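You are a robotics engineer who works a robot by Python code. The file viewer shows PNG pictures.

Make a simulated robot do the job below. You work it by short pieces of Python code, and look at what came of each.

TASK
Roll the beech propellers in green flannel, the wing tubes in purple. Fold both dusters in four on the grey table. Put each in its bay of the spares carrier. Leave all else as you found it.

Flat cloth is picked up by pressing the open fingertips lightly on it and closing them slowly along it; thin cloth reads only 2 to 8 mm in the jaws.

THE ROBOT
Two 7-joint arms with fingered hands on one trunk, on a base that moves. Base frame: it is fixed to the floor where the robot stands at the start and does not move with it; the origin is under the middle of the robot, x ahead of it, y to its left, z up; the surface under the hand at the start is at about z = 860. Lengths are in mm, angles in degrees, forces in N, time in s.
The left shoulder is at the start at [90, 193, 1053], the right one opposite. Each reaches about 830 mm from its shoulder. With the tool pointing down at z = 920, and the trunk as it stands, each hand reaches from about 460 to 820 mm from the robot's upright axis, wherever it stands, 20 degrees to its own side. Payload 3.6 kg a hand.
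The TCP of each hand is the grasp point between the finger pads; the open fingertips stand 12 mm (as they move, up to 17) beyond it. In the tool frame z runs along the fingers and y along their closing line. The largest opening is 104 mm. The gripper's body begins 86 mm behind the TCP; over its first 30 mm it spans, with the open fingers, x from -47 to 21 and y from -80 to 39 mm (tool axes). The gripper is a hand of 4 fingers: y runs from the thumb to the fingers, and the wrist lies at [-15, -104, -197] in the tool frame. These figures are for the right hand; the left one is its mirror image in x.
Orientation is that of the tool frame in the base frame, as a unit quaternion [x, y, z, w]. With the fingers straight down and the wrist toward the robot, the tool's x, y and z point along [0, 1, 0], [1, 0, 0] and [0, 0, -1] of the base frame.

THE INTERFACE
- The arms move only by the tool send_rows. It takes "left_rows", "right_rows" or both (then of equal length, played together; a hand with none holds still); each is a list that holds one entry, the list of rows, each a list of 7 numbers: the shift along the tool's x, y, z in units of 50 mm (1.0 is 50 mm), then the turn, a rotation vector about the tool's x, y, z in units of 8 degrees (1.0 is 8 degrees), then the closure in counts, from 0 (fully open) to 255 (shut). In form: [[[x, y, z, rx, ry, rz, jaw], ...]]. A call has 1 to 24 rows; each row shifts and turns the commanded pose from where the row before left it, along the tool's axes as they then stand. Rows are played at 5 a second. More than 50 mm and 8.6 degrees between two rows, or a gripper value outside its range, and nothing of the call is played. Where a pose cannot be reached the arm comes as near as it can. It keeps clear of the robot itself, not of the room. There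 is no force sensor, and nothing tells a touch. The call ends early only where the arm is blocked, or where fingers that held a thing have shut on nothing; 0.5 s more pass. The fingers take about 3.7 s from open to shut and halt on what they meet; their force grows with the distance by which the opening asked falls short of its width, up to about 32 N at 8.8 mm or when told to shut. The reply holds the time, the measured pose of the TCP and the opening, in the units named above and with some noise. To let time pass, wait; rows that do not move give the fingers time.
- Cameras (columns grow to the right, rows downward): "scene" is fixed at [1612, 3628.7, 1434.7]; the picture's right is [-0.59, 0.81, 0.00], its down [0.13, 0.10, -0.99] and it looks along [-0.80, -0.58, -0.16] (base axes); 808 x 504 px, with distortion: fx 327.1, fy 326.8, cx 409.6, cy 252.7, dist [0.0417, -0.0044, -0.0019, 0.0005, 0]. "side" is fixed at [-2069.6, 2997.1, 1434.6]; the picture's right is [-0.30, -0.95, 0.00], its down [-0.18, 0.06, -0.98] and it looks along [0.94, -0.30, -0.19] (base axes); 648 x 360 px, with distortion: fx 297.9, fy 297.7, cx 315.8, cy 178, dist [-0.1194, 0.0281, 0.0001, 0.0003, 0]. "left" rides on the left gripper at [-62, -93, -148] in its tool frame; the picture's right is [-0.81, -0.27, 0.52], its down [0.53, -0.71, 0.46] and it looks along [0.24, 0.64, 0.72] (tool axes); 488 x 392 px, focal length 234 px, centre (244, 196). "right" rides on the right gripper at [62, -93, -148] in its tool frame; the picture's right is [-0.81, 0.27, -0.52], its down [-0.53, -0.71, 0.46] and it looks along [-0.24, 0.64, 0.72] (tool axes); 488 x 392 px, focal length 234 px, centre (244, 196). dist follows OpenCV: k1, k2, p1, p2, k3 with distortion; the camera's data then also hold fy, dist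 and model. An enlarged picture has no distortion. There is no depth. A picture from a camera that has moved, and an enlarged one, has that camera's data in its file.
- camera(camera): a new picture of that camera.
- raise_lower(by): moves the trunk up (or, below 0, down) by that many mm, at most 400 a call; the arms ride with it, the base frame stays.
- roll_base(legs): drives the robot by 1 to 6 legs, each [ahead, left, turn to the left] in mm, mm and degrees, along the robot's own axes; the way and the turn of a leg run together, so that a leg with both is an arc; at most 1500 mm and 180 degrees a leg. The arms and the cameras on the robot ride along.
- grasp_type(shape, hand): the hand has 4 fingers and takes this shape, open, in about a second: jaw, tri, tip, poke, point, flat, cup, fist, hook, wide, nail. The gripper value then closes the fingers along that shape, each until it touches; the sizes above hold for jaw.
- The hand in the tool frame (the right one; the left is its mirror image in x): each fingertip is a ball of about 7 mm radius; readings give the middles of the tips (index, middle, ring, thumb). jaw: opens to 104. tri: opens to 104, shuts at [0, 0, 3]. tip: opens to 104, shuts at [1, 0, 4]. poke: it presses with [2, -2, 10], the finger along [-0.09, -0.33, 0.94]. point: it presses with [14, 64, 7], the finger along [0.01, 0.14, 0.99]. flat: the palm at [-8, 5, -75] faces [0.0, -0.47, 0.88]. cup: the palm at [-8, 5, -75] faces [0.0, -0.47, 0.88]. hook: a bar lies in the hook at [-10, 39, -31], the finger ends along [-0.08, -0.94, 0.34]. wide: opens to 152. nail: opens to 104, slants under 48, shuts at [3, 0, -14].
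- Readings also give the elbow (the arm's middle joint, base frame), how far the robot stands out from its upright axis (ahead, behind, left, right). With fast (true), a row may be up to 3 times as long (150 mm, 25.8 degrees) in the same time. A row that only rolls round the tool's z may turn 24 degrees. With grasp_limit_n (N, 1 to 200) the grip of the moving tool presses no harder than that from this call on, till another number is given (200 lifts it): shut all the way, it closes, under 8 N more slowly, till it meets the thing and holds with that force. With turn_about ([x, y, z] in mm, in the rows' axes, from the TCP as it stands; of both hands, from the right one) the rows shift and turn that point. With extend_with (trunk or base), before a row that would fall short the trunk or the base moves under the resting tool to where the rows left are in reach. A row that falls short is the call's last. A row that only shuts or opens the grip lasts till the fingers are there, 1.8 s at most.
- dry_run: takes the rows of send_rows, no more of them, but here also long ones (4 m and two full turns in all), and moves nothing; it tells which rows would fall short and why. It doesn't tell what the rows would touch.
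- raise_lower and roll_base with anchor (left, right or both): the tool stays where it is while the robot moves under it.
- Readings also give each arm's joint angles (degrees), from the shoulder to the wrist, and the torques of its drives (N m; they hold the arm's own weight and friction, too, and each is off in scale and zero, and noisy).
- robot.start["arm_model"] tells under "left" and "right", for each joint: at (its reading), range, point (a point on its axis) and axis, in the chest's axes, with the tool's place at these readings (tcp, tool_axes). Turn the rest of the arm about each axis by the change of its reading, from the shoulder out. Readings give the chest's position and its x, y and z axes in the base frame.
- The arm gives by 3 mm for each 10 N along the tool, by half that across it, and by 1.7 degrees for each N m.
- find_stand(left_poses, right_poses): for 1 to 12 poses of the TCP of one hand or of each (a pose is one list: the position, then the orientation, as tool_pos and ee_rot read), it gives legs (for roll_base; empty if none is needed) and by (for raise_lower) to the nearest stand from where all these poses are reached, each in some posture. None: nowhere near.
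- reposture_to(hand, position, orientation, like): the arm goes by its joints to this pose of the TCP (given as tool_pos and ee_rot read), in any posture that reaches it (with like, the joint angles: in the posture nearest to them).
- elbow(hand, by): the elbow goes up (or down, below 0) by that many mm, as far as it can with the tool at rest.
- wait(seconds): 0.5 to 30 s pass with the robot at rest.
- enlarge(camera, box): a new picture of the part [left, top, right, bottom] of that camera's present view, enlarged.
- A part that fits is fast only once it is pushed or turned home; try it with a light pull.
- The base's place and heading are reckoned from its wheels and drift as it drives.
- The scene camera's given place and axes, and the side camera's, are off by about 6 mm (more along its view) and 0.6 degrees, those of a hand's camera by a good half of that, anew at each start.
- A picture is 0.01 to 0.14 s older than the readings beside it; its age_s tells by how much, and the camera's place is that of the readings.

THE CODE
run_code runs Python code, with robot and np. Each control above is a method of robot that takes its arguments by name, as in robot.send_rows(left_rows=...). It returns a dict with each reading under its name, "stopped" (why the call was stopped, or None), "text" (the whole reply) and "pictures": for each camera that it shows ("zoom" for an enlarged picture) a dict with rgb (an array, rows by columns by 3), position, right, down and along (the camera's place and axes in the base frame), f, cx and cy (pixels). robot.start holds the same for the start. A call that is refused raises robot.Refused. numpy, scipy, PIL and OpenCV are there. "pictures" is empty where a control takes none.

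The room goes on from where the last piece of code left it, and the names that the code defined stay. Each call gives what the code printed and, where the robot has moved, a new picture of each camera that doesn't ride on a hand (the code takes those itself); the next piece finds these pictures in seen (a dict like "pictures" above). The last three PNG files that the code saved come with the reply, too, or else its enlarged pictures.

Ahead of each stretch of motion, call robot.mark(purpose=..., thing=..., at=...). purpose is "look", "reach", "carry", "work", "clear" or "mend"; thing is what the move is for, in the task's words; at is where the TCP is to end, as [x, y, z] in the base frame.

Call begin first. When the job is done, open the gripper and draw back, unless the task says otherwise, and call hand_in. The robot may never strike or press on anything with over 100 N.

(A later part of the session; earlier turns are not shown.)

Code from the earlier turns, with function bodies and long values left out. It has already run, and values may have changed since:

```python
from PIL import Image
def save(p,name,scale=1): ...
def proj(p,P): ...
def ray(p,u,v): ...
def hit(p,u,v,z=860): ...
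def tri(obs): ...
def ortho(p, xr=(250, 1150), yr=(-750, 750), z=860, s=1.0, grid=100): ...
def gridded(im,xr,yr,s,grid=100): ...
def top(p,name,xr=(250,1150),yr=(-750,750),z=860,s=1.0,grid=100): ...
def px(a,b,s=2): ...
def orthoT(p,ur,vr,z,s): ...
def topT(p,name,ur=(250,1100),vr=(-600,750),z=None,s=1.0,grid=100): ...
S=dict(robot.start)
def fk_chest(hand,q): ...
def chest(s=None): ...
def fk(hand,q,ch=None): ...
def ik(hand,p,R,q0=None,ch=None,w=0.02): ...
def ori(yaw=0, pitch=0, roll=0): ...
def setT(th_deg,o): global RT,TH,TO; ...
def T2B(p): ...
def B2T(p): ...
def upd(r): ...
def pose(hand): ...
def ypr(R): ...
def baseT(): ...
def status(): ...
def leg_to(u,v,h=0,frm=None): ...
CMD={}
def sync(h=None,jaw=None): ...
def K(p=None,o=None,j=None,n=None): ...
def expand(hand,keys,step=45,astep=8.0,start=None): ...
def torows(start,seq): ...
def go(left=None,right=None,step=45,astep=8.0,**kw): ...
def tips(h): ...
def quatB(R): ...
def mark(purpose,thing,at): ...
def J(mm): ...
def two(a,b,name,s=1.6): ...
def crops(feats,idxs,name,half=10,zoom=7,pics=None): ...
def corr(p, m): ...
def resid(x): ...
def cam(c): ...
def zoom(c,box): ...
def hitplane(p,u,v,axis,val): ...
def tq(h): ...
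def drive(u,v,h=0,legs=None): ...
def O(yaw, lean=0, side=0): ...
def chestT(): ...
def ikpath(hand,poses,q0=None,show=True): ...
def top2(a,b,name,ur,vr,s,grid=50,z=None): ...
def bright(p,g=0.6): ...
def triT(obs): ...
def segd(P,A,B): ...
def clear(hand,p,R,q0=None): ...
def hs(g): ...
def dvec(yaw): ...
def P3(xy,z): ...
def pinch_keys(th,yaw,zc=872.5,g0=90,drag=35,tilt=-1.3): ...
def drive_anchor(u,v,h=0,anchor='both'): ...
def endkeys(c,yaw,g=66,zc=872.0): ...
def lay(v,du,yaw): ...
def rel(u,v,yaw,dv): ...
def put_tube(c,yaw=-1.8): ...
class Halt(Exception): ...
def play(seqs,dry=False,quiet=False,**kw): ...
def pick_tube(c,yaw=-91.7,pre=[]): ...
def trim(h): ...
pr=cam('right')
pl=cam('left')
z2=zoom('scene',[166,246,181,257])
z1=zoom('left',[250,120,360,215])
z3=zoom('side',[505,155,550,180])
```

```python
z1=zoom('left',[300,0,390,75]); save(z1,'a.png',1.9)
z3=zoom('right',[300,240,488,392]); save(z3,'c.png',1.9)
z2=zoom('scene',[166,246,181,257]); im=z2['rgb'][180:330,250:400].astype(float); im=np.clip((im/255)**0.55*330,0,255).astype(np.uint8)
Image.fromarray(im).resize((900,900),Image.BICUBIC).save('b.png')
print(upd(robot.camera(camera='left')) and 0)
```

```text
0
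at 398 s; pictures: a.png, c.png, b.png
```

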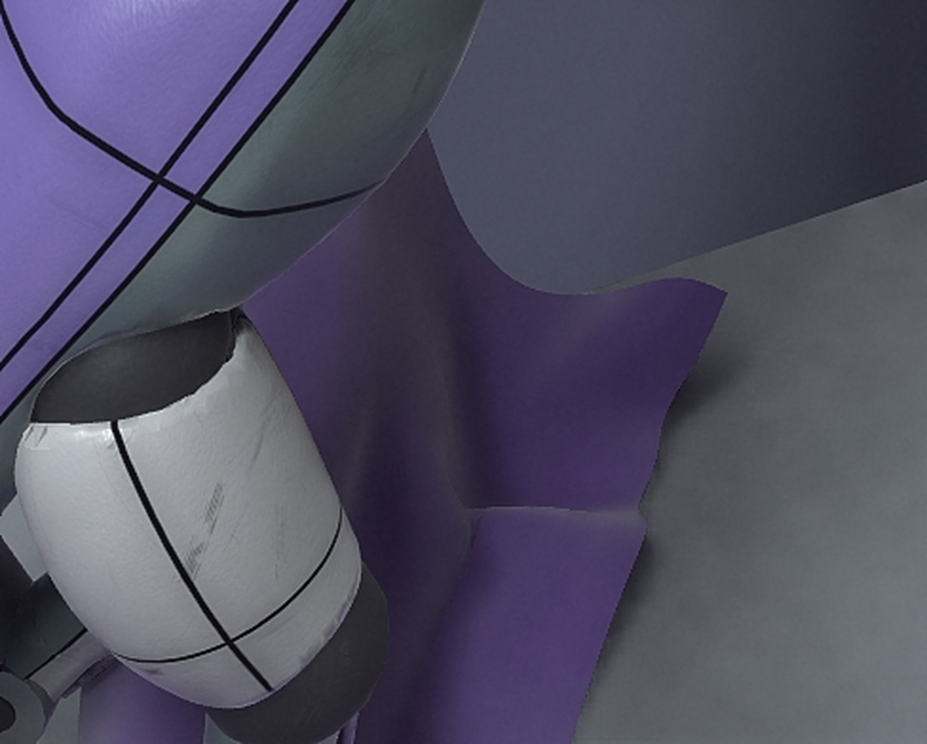

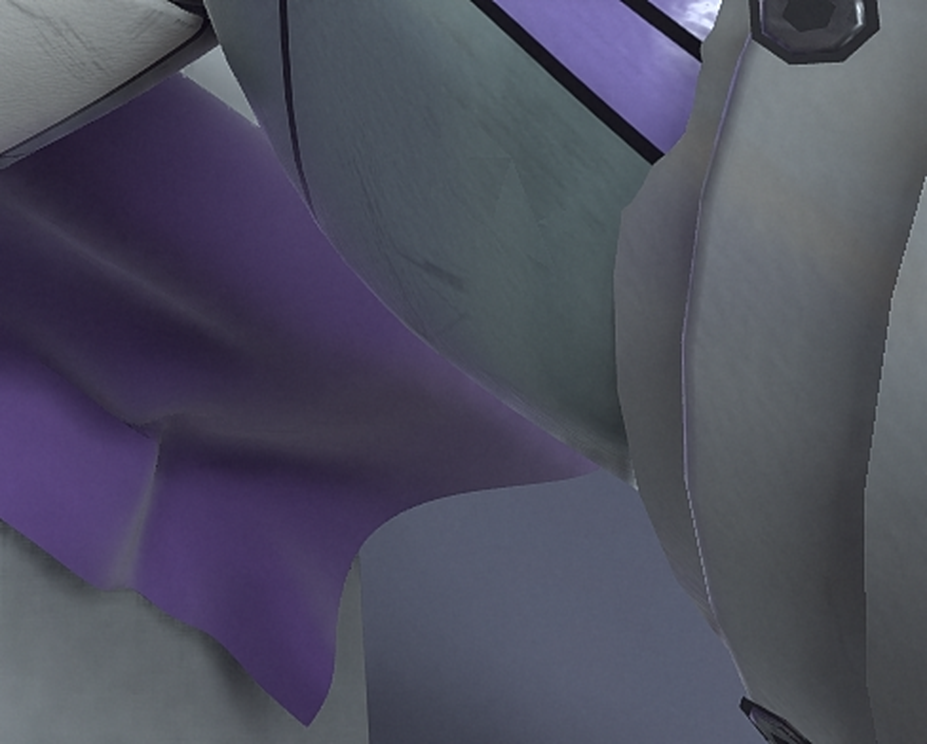

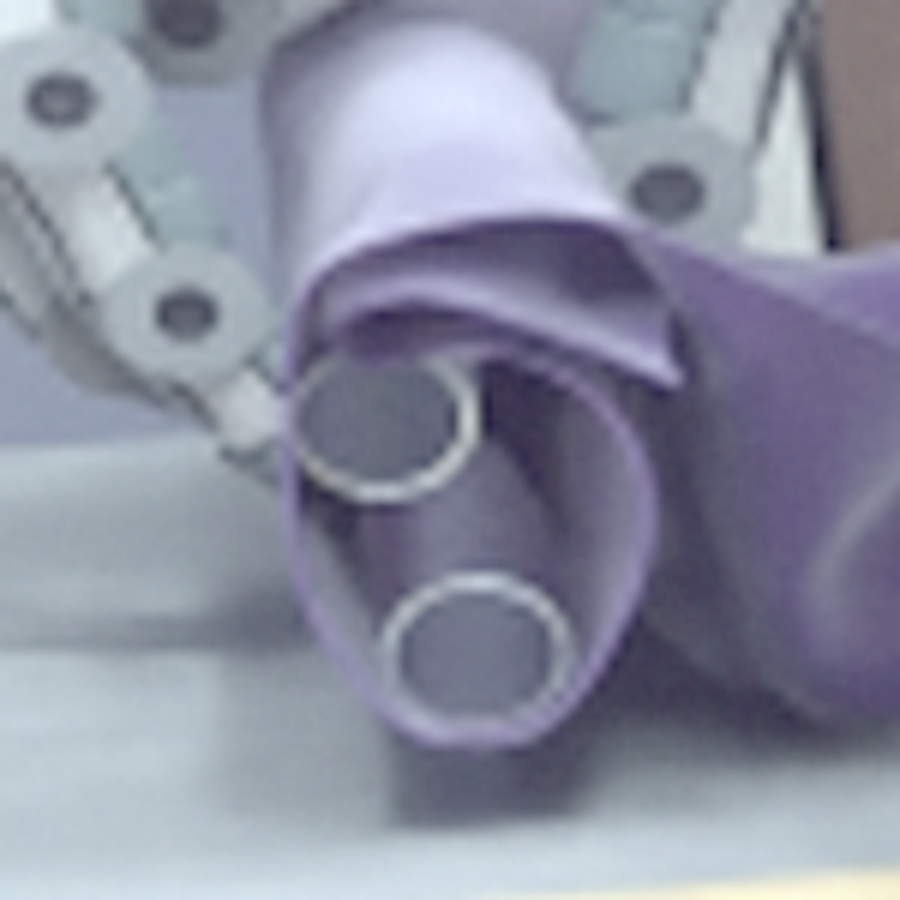

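```python
ks1=[K((455,-271,912),(-1,-3),n=3),K((485,-271,936),(-1,-8),n=3)]
ks2=[K((478,-271,920),(-1,-8),n=2),K((460,-271,905),(-1,-6),n=2),K((435,-271,896),(-1,0),n=3),K((405,-271,893.5),(-1,8),n=3)]
ks3=[K((404,-271,890.5),(-1,12),n=2),K((412,-271,888),(-1,22),n=3),K((418,-271,884),(-1,28),n=3)]
r=go(right=ks1+ks2+ks3[:1],dry=True)
q=None
for k in ks1+ks2+ks3:
    q,e,er=ik('right',k['p'],k['R'],q,chestT()); print(q.round(0),round(e,1),round(er,2))
print(robot.start['arm_model']['right']['range'])
r=go(right=ks1)
pr=cam('right'); pl=cam('left'); two(pl,pr,'a.png')
z2=zoom('scene',[156,236,192,259]); save(z2,'b.png',1.3)
```

```text
every row is in reach
right fingertips at the last pose, as now bent (base frame): [[318.0, -376.0, 884.0], [312.0, -392.0, 885.0], [304.0, -406.0, 956.0], [295.0, -376.0, 891.0]]
[128.  27. -84. 119.  56. -96.  89.] 0.0 0.0
[130.  26. -84. 116.  53. -94.  86.] 0.0 0.0
[129.  27. -85. 118.  51. -95.  88.] 0.0 0.0
[127.  27. -85. 121.  52. -96.  91.] 0.0 0.0
[127.  27. -84. 122.  58. -97.  91.] 0.0 0.0
[126.  27. -81. 122.  66. -99.  92.] 0.0 0.0
[126.  26. -81. 119.  70. -99.  89.] 0.0 0.0
[124.  25. -79. 109.  78. -99.  82.] 0.0 0.0
[123.  24. -78. 102.  82. -99.  77.] 0.0 0.0
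[[-66.0, 170.0], [-23.0, 147.0], [-147.0, 147.0], [2.0, 144.0], [-164.0, 164.0], [-115.0, 115.0], [-172.0, 172.0]]
right [ 484.5 -270.4  935.9] [-1.1 -7.9  0.1] err [-0.5  0.6 -0.1] 0.2 open 13.3 q [130, 26, -84, 116, 53, -94, 87]
at 404 s; pictures: scene, side, a.png, b.png
```

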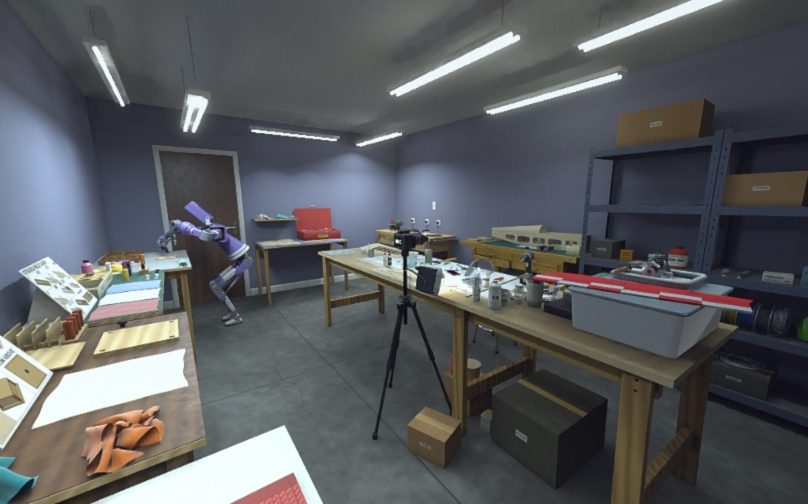

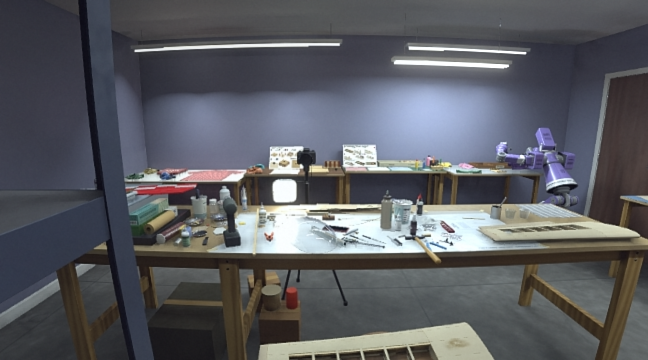

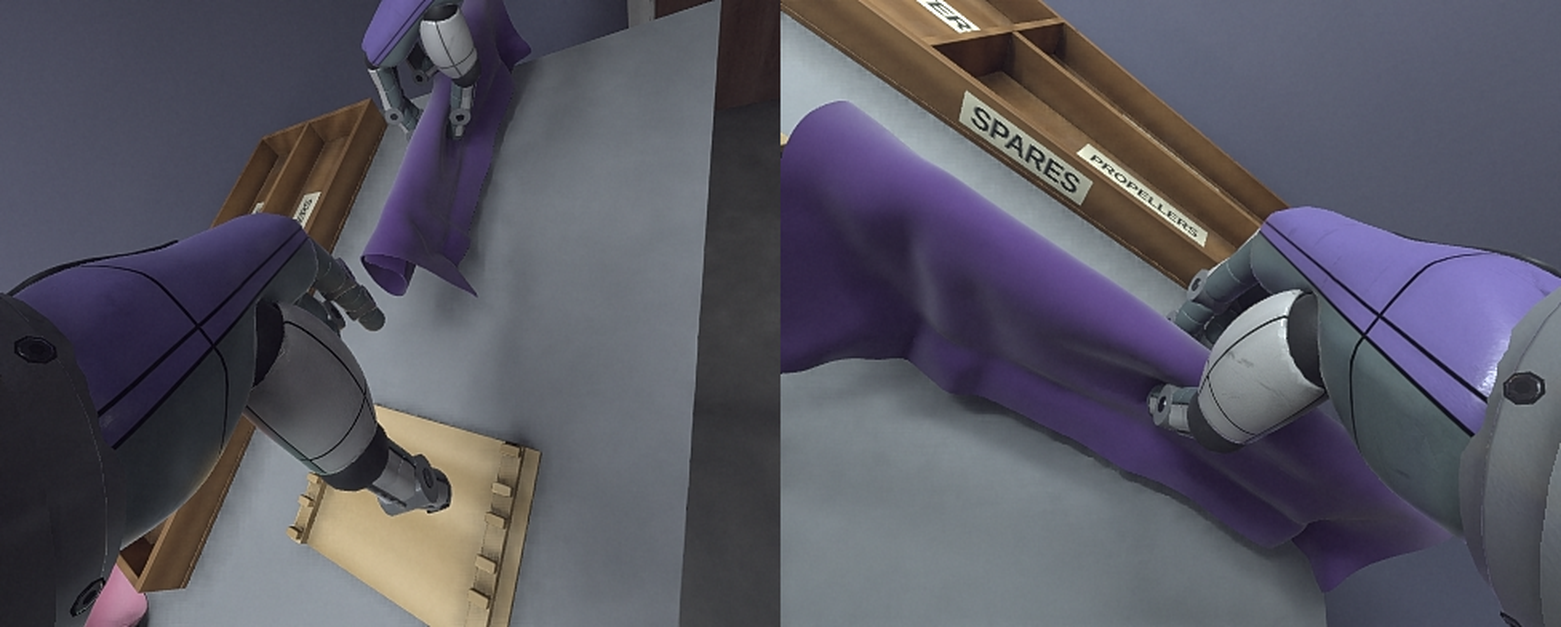

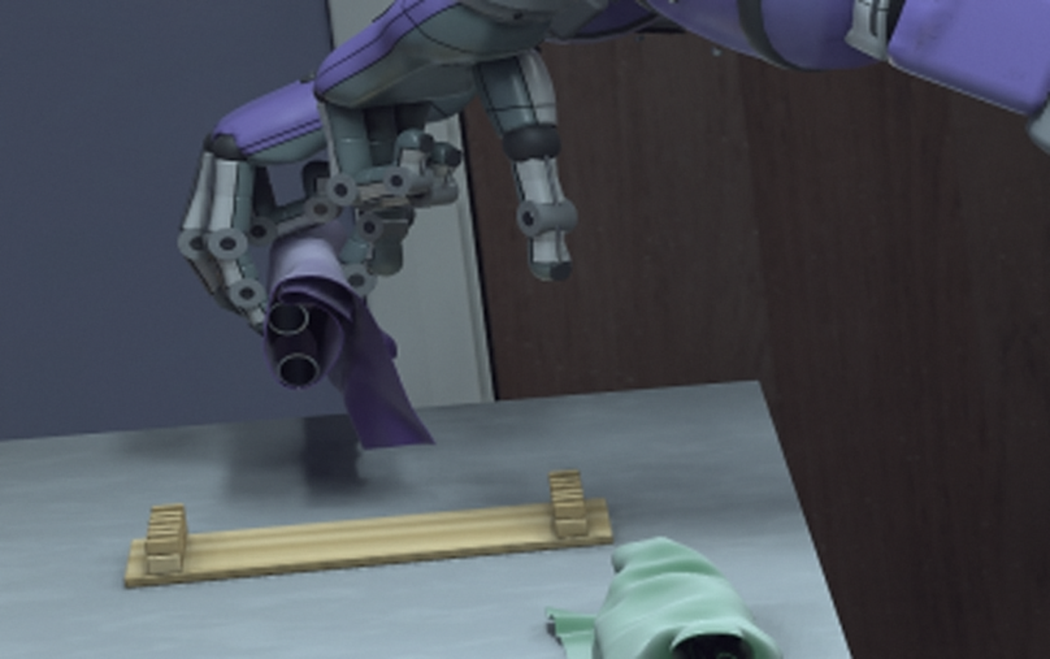

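```python
print(S['right_fingertips'])
mark('work','purple roll: roll it onto its tail',(405,-271,893))
ks2=[K((492,-271,925),(-1,-22),n=2),K((482,-271,910),(-1,-22),n=2),K((460,-271,900),(-1,-15),n=3),K((430,-271,895),(-1,-5),n=3)]
r=go(right=ks2,dry=True)
if 'every row' in r['text']:
    r=go(right=ks2); print(S['right_fingertips'])
    pr=cam('right'); pl=cam('left'); two(pl,pr,'a.png')
    z2=zoom('scene',[160,240,196,263]); save(z2,'b.png',1.3)
```

```text
[[7.6, 12.9, 3.5], [-9.4, 12.3, 2.7], [-24.9, -5.1, -66.3], [0.7, -9.1, 0.7]]
every row is in reach
right fingertips at the last pose, as now bent (base frame): [[344.0, -384.0, 892.0], [337.0, -400.0, 893.0], [311.0, -408.0, 960.0], [321.0, -384.0, 893.0]]
right [ 429.7 -270.6  895.4] [-1.1 -5.1 -0.1] err [-0.3  0.4  0.4] 0.2 open 13.3 q [126, 26, -86, 126, 52, -99, 95]
[[7.6, 12.9, 3.5], [-9.4, 12.3, 2.7], [-24.9, -5.1, -66.3], [0.7, -9.1, 0.7]]
at 407 s; pictures: scene, side, a.png, b.png
```

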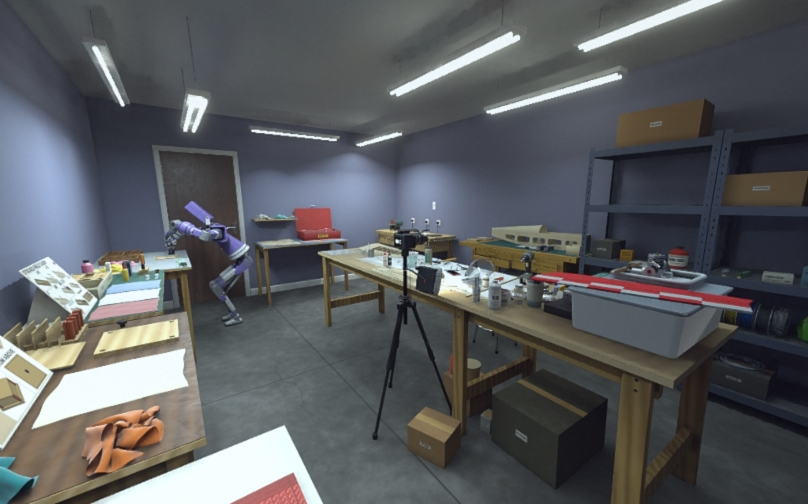

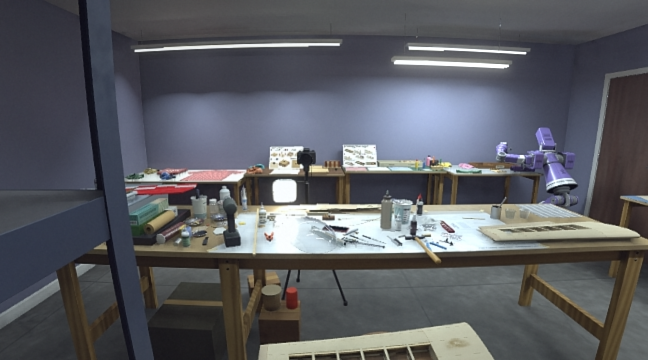

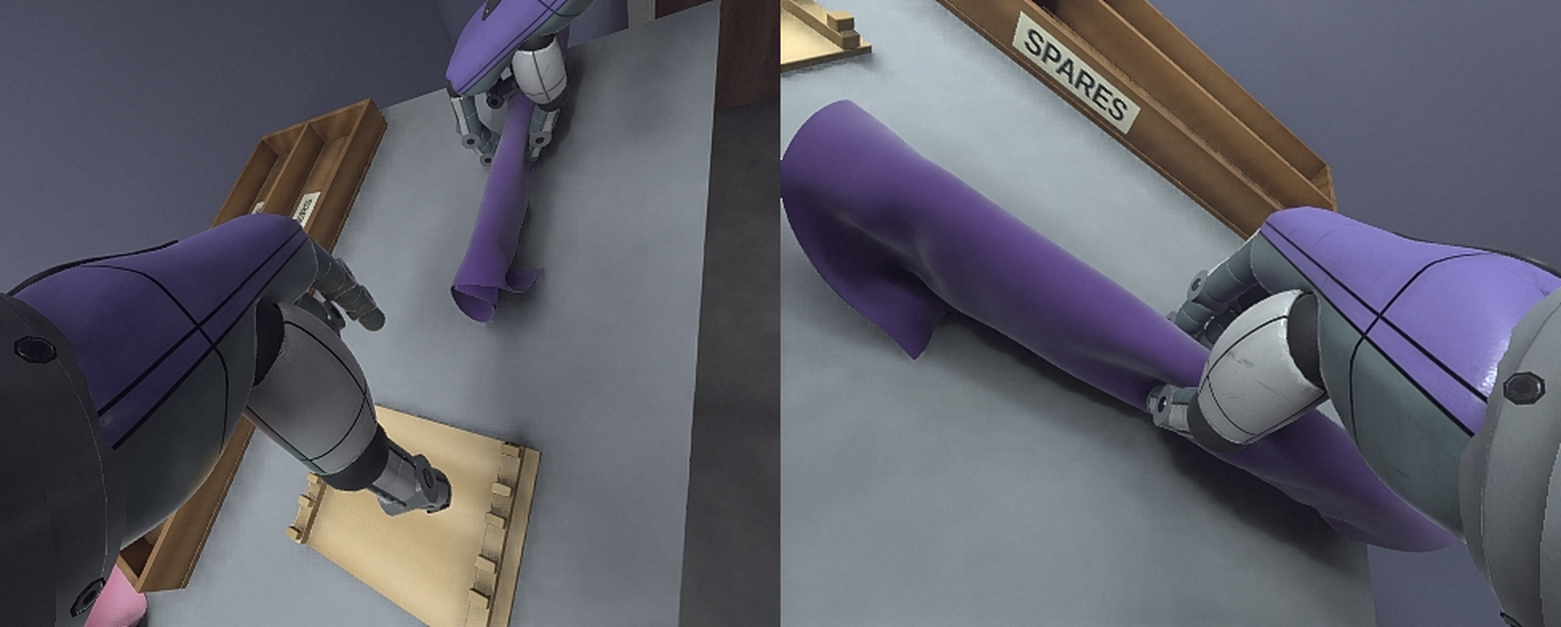

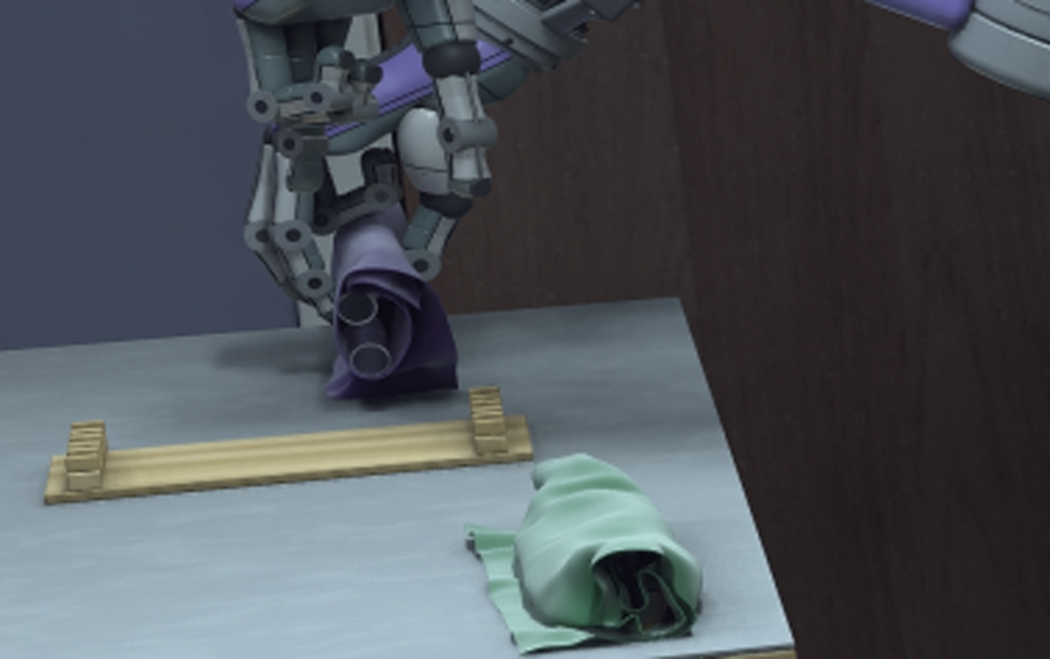

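```python
z3=zoom('side',[505,155,550,180]); save(bright(z3,1.5) if False else z3,'c.png',1.8)
z2=zoom('scene',[166,246,181,257]); save(z2,'b.png',1.3)
for P in [(430,-140,861),(430,-140,877),(430,-140,893),(430,-140,909),(430,-271,893),(430,-402,861),(430,-402,909)]:
    print(P,np.round(np.array(proj(z3,T2B(np.array(P,float))))*1.8),np.round(np.array(proj(z2,T2B(np.array(P,float))))*1.3))
```

```text
Traceback (most recent call last):
  File "code139", line 4, in <module>
    print(P,np.round(np.array(proj(z3,T2B(np.array(P,float))))*1.8),np.round(np.array(proj(z2,T2B(np.array(P,float))))*1.3))
                     ~~~~~~~~^^^^^^^^^^^^^^^^^^^^^^^^^^^^^^^^^
ValueError: setting an array element with a sequence. The requested array has an inhomogeneous shape after 1 dimensions. The detected shape was (2,) + inhomogeneous part.
at 407 s; pictures: c.png, b.png
```

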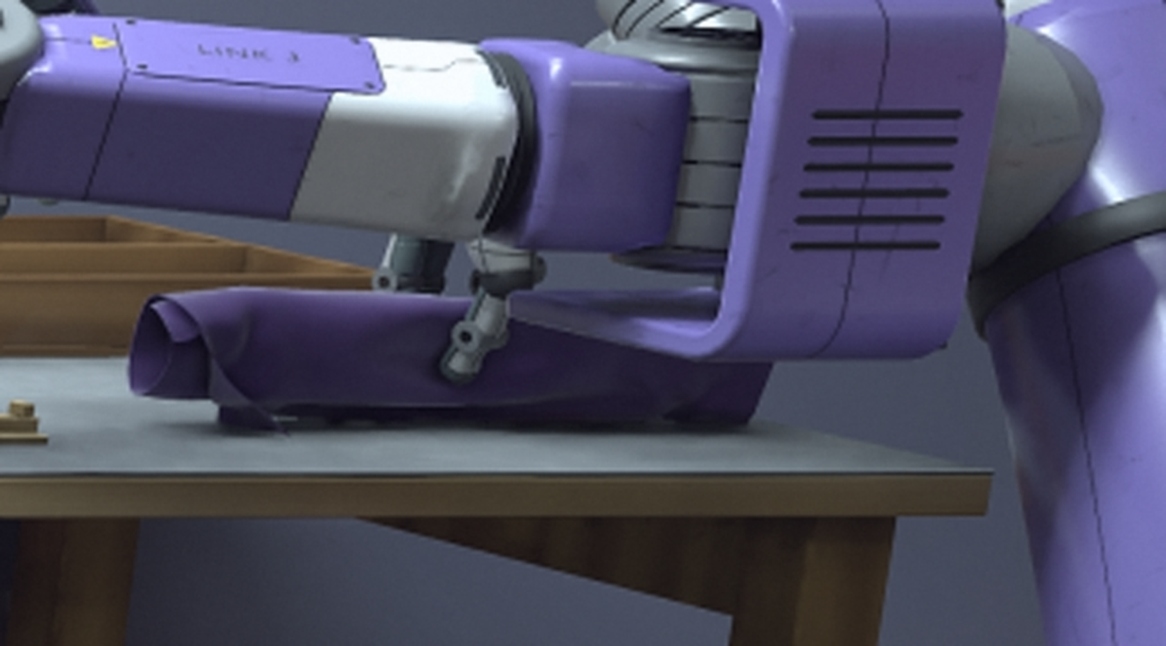

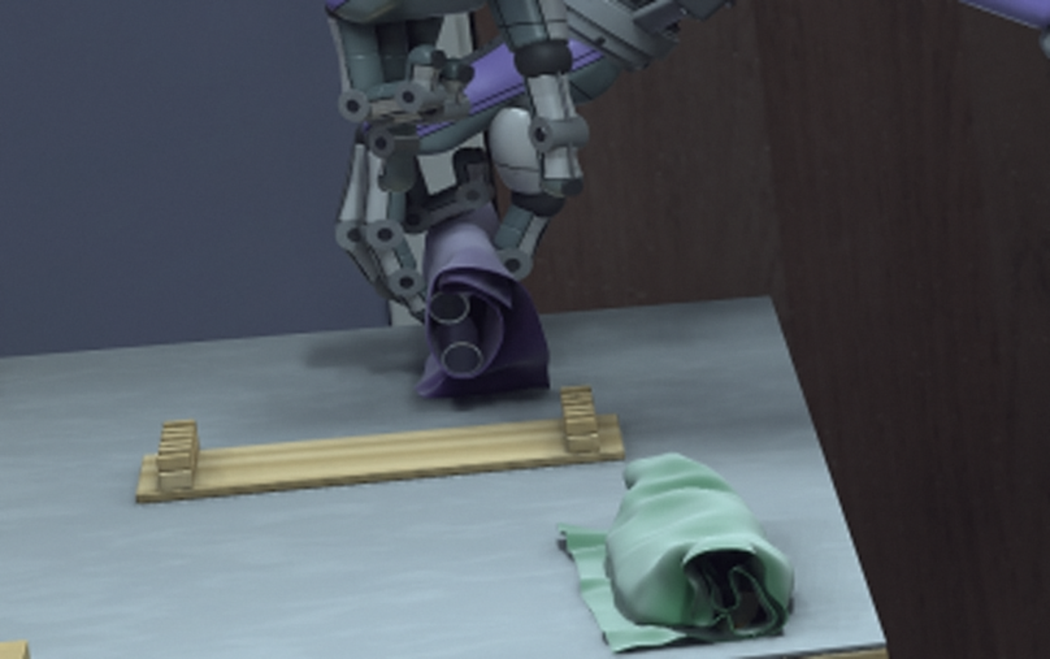

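```python
ks=[K((416,-271,889),(-1,1),n=2),K((404,-271,885),(-1,7),n=2),K((404,-271,882.3),(-1,13),n=2),K((408,-271,881.8),(-1,21),n=2),K((411,-271,881.3),(-1,27),n=2)]
r=go(right=ks); print(tips('right').round(1))
z2=zoom('scene',[166,246,181,257]); save(z2,'a.png',1.1)
mark('clear','purple roll',(425,-290,960))
ks=[K((410,-271,884),(-1,21),J(30),n=4),K((413,-271,883.5),(-1,13),J(55),n=5),K((419,-271,882),(-1,6),J(76),n=4)]
r=go(right=ks); print(tips('right').round(1))
z2=zoom('scene',[166,246,181,257]); save(z2,'b.png',1.1)
pr=cam('right'); pl=cam('left'); two(pl,pr,'c.png')
```

```text
right [ 410.7 -270.7  882.2] [-1.1 26.9  0.1] err [-0.3  0.3  0.9] 0.2 open 12.8 q [123, 24, -78, 105, 81, -99, 79]
[[ 420.8 -263.3  873.3]
 [ 420.3 -280.3  874.2]
 [ 435.6 -296.2  943.6]
 [ 402.3 -269.9  885.7]]
right [ 418.7 -270.7  882.5] [-1.   6.   0.1] err [-0.3  0.3  0.5] 0.1 open 75.4 q [124, 27, -82, 121, 62, -98, 90]
[[ 462.1 -263.   873.7]
 [ 463.  -280.9  873.6]
 [ 417.3 -295.9  937.9]
 [ 372.  -269.9  883.8]]
at 412 s; pictures: scene, side, a.png, b.png, c.png
```

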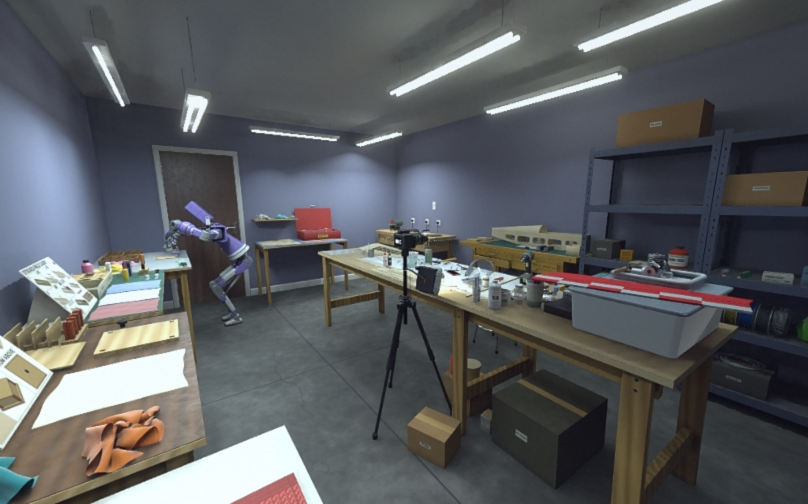

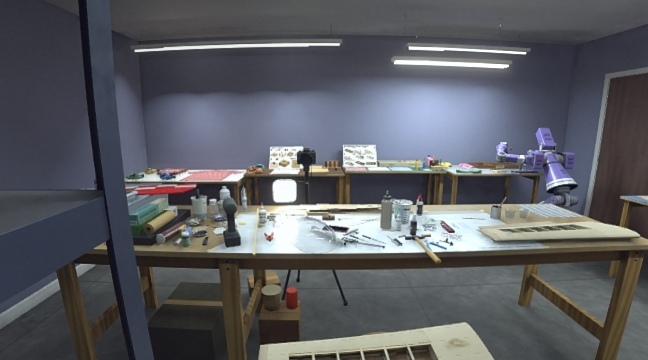

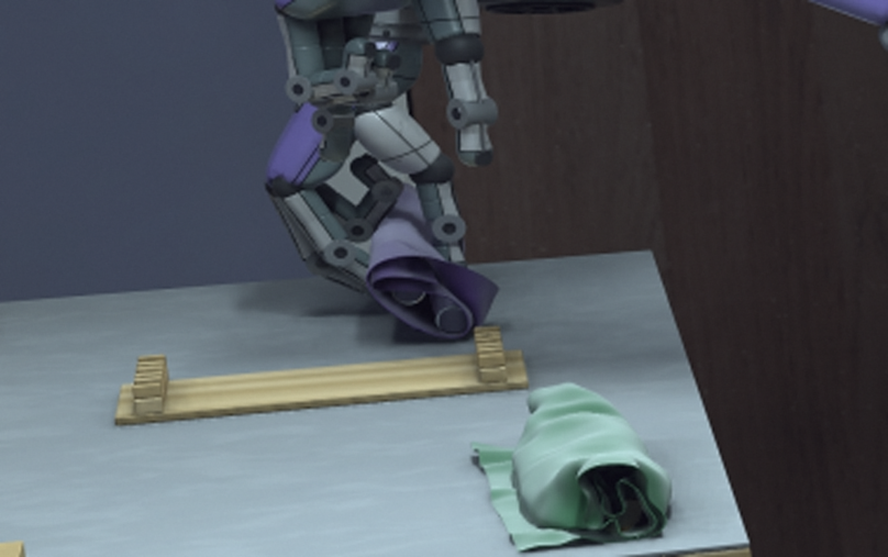

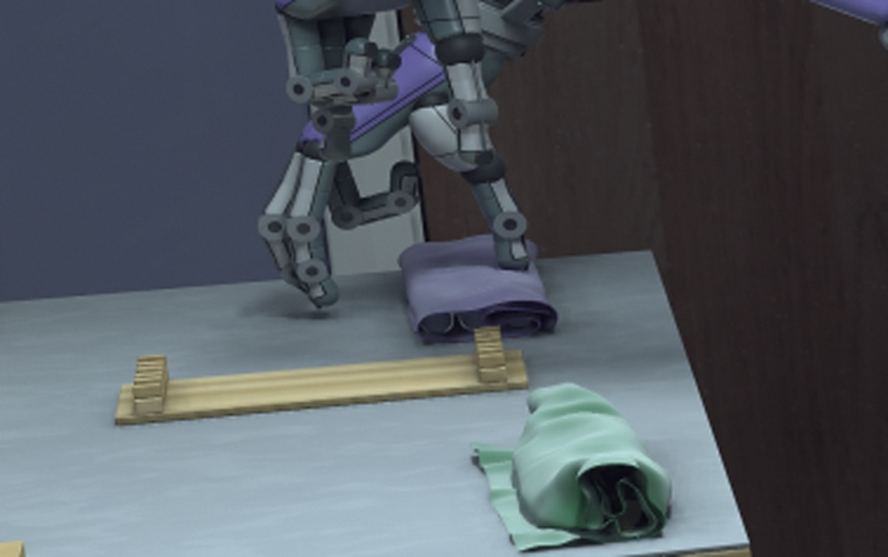

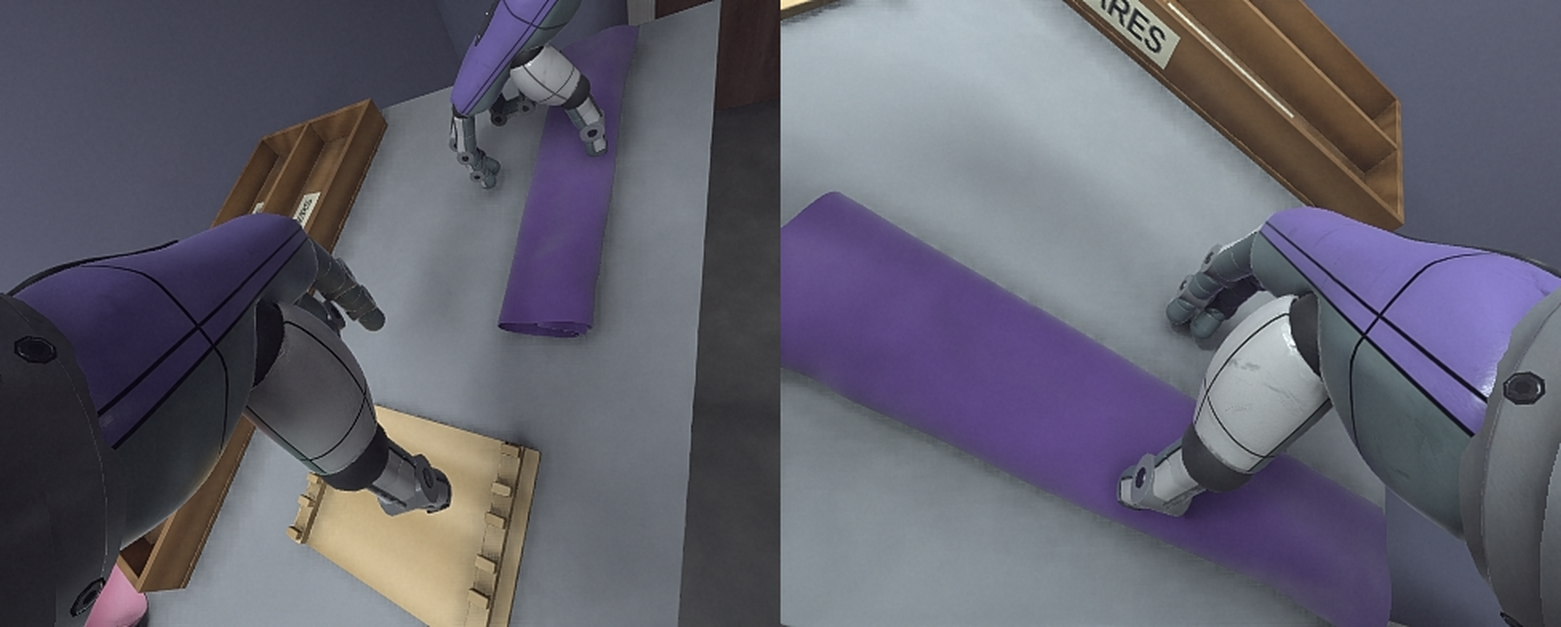

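```python
r=go(right=[K((420,-272,905),(0,3),n=2),K((450,-380,1000),(25,0),J(76))],left=[K(n=2),K((450,-100,1000),(-25,0),J(76))])
pr=cam('right'); pl=cam('left'); two(pl,pr,'a.png')
top2(pl,pr,'c.png',(310,480),((-450,-90),(-450,-90)),2,20,872)
z2=zoom('scene',[166,246,181,257]); save(z2,'b.png',1.3)
```

```text
left [ 450.9  -99.9 1000.6] [-25.1   0.3  -0. ] err [0.9 0.1 0.6] 0.3 open 80.6 q [132, 59, -70, 119, 84, -81, 36]
right [ 449.5 -379.7 1000.9] [25.  -0.1 -0.1] err [-0.5  0.3  0.9] 0.1 open 73.9 q [130, 51, -68, 119, 80, -84, 42]
at 414 s; pictures: scene, side, a.png, c.png, b.png
```

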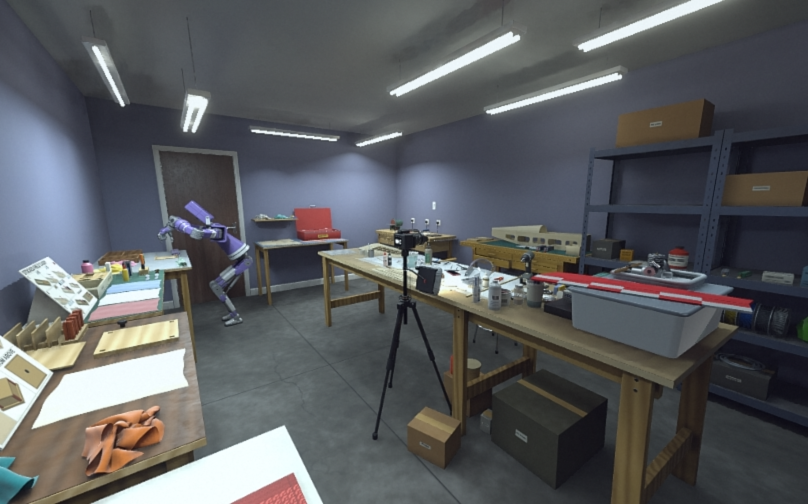

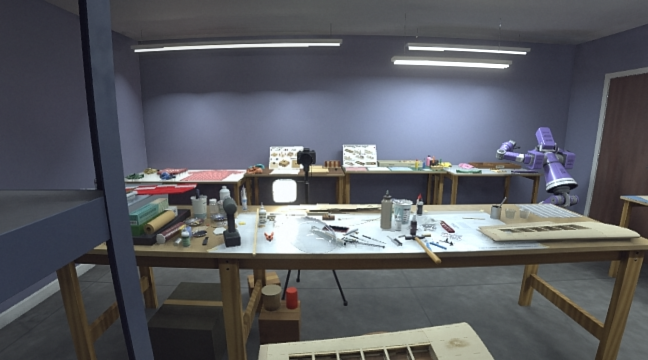

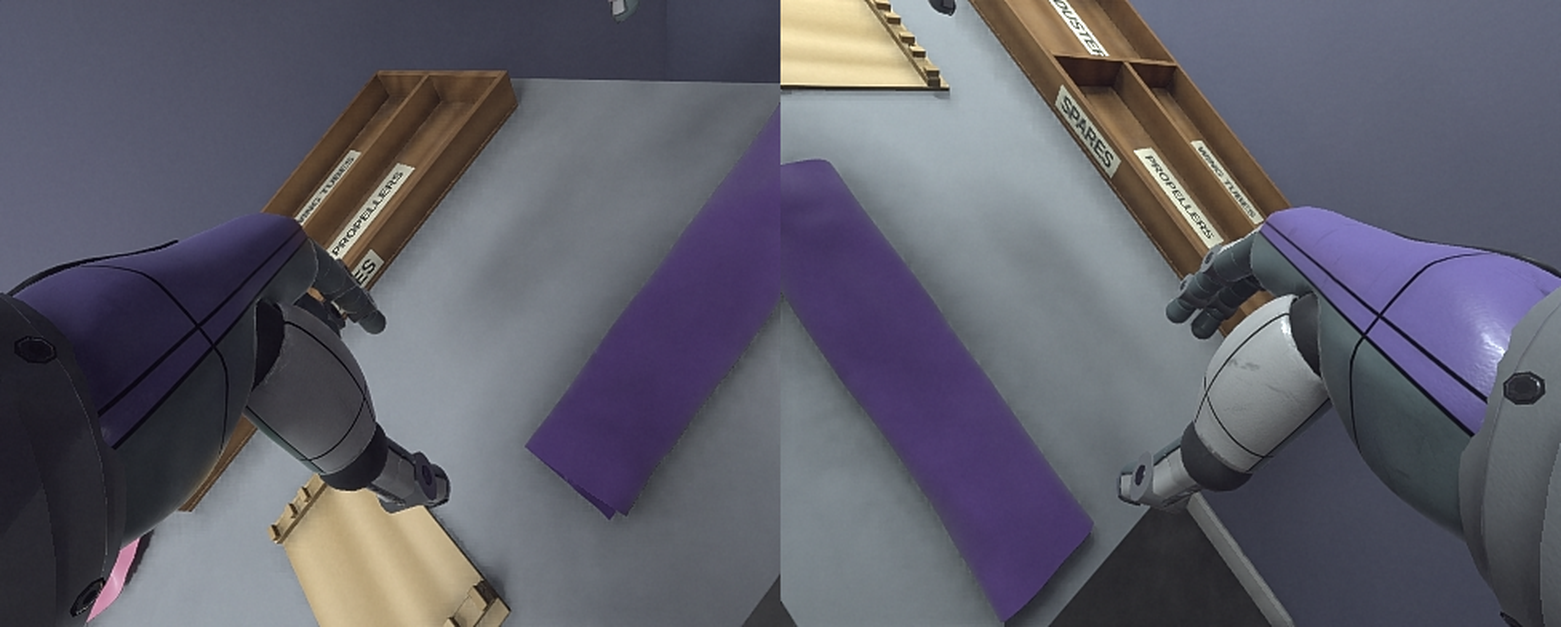

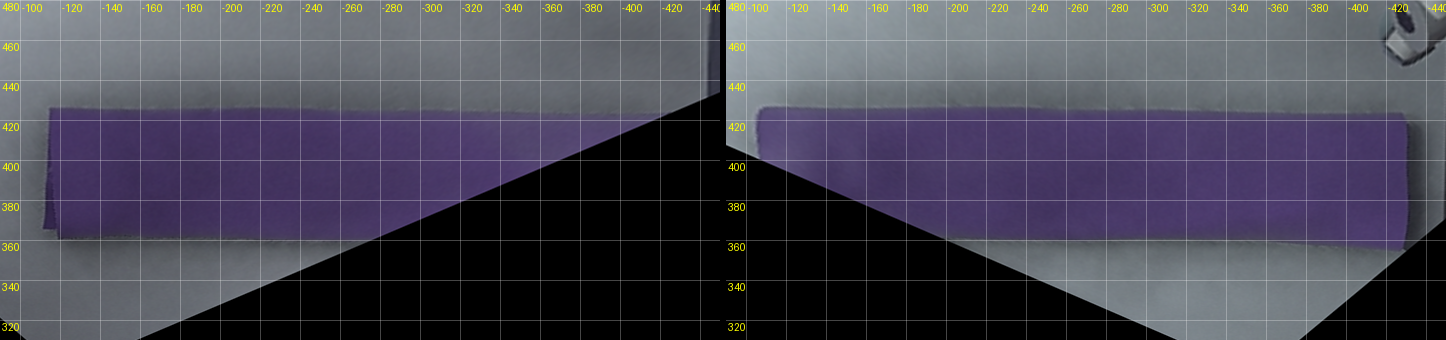

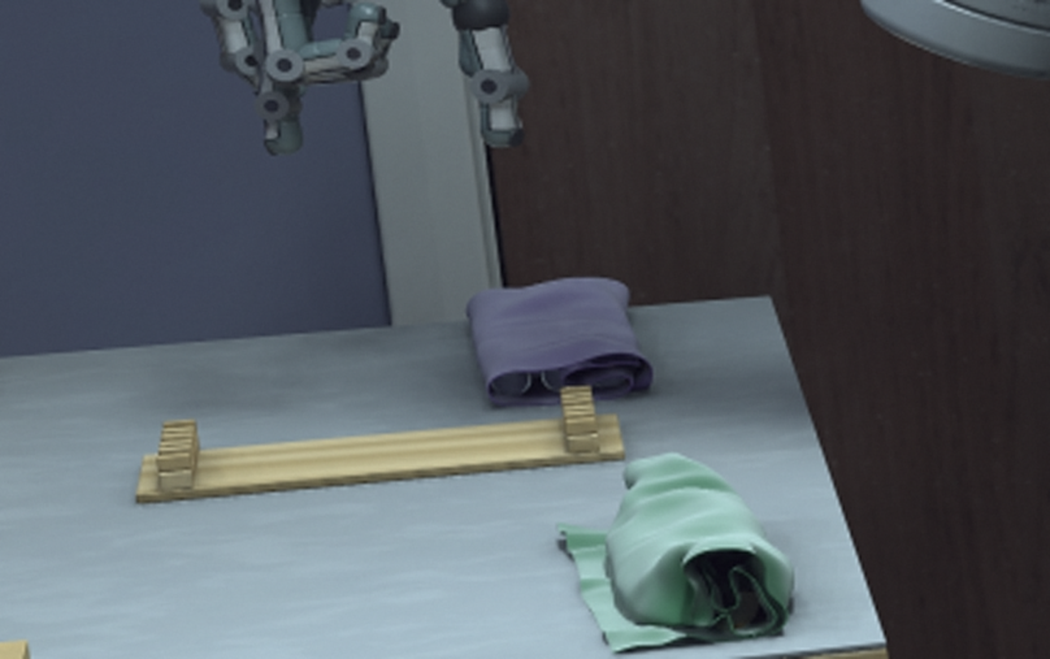

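```python
mark('reach','pink duster',(590,200,1000))
r=drive(85,270,0)
pr=cam('right'); pl=cam('left'); two(pl,pr,'a.png')
top2(pl,pr,'c.png',(620,980),((150,480),(150,680)),1.8,20,866)
z2=zoom('scene',[120,245,165,275]); save(z2,'b.png',1.3)
```

```text
t 419.3 stopped None base [ 8.460e+01  2.657e+02 -2.000e-01] chest [ 157.  265. 1070.]
left [ 588.4  429.9 1000.5] [-24.7   0.3  -0. ] open 80.6 tip q [132, 59, -70, 119, 84, -81, 36] elb [ 354.  712. 1090.]
right [ 589.5  150.2 1000.4] [25.5 -0.1 -0.1] open 73.9 tri q [130, 50, -68, 119, 80, -84, 42] elb [ 390. -152. 1089.]
at 419 s; pictures: scene, side, a.png, c.png, b.png
```

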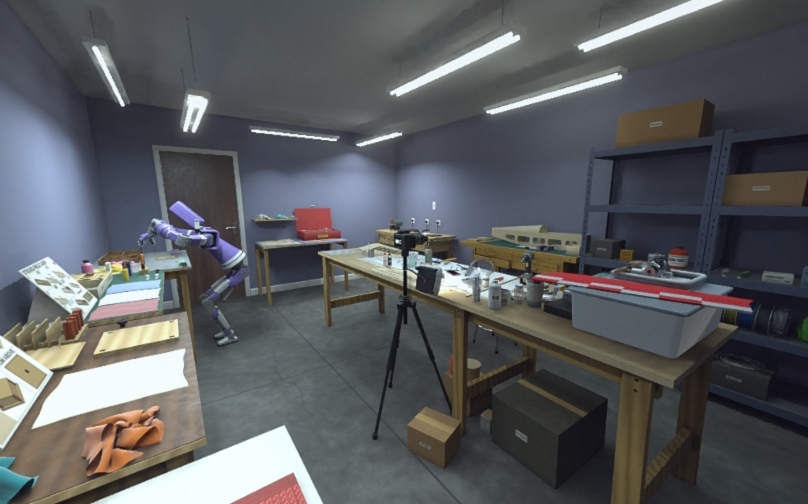

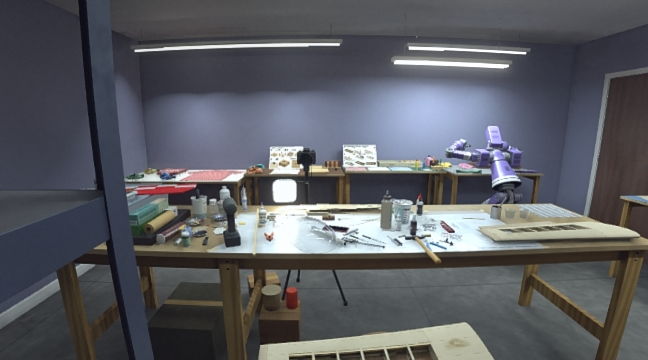

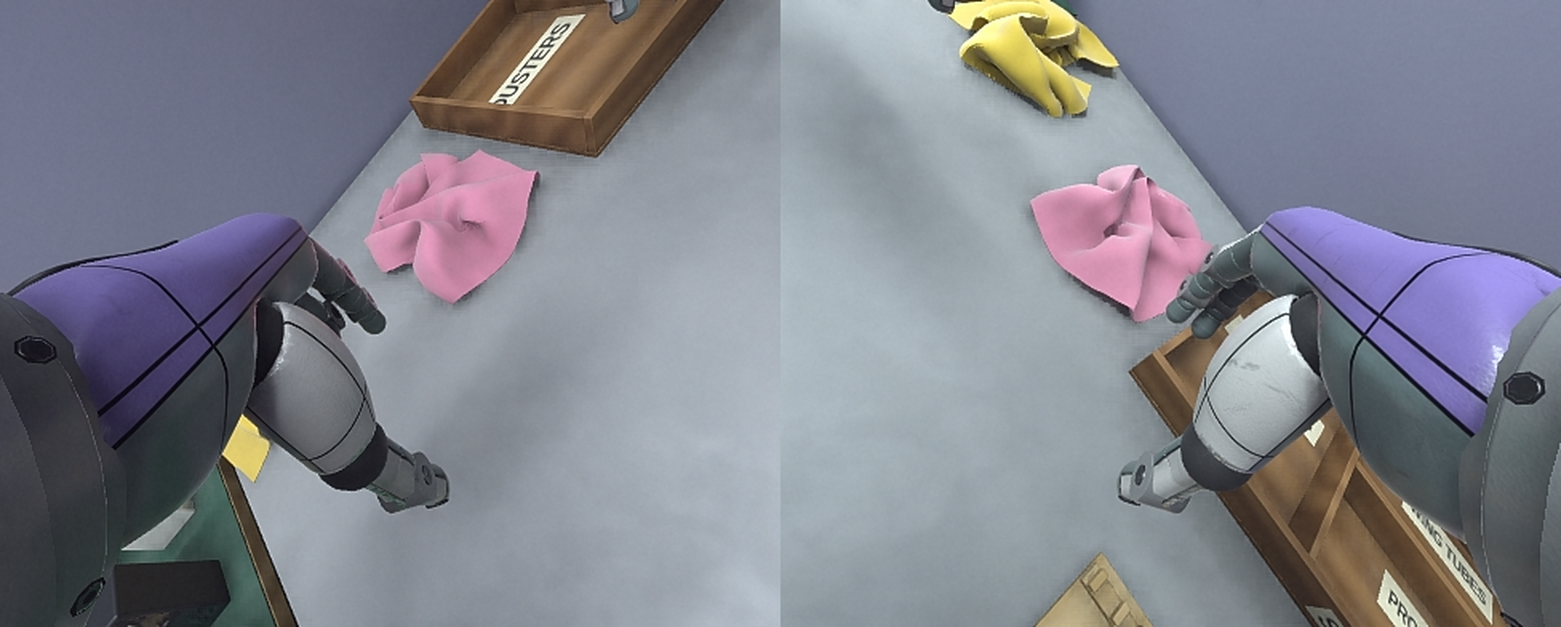

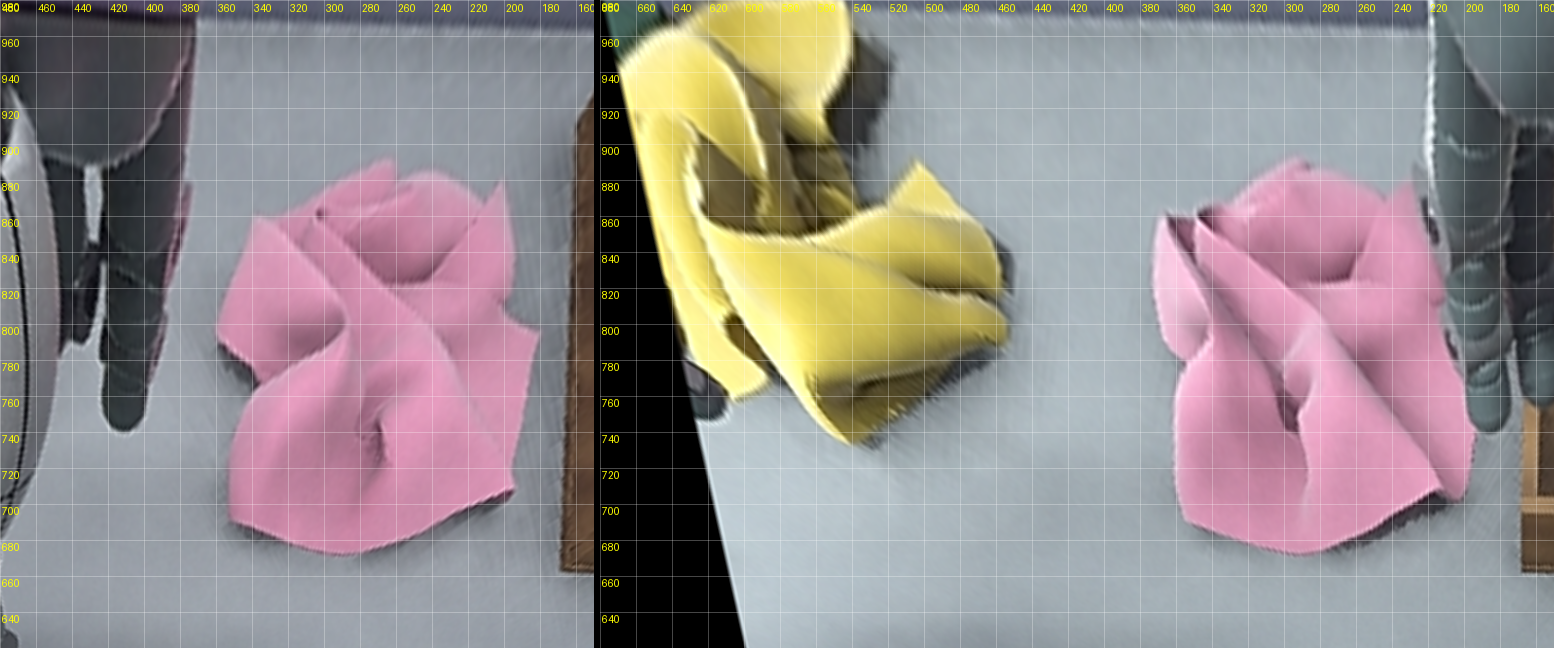

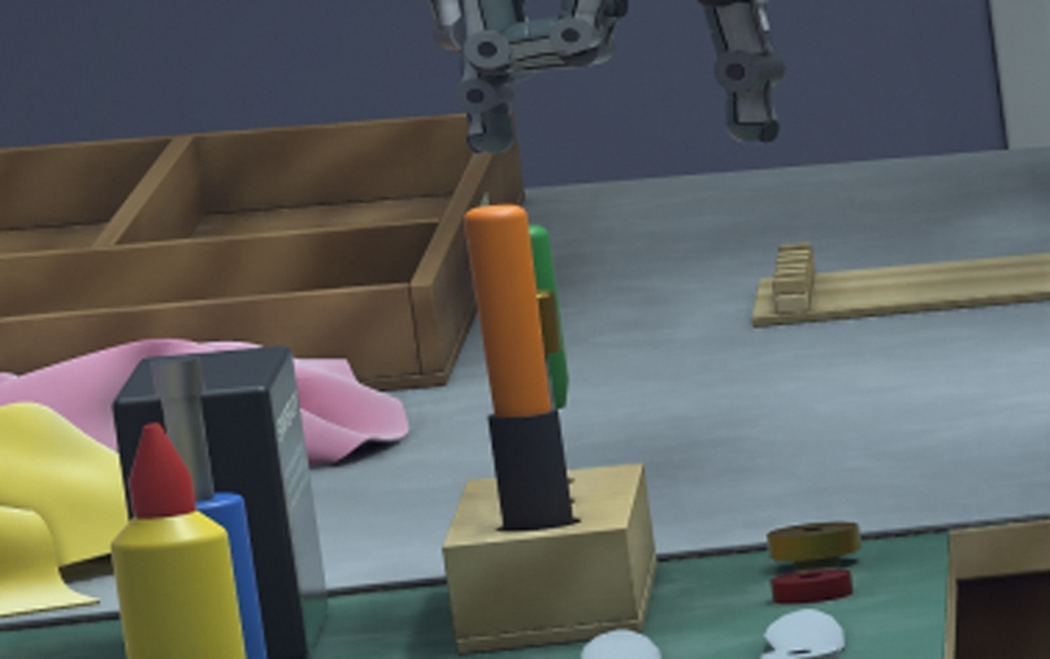

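```python
zl=zoom('left',[215,80,350,200]); save(zl,'a.png',2.4)
zr=zoom('right',[145,90,285,210]); save(zr,'b.png',2.4)
zy=zoom('right',[95,0,220,85]); save(zy,'c.png',2.4)
```

```text
at 419 s; pictures: a.png, b.png, c.png
```

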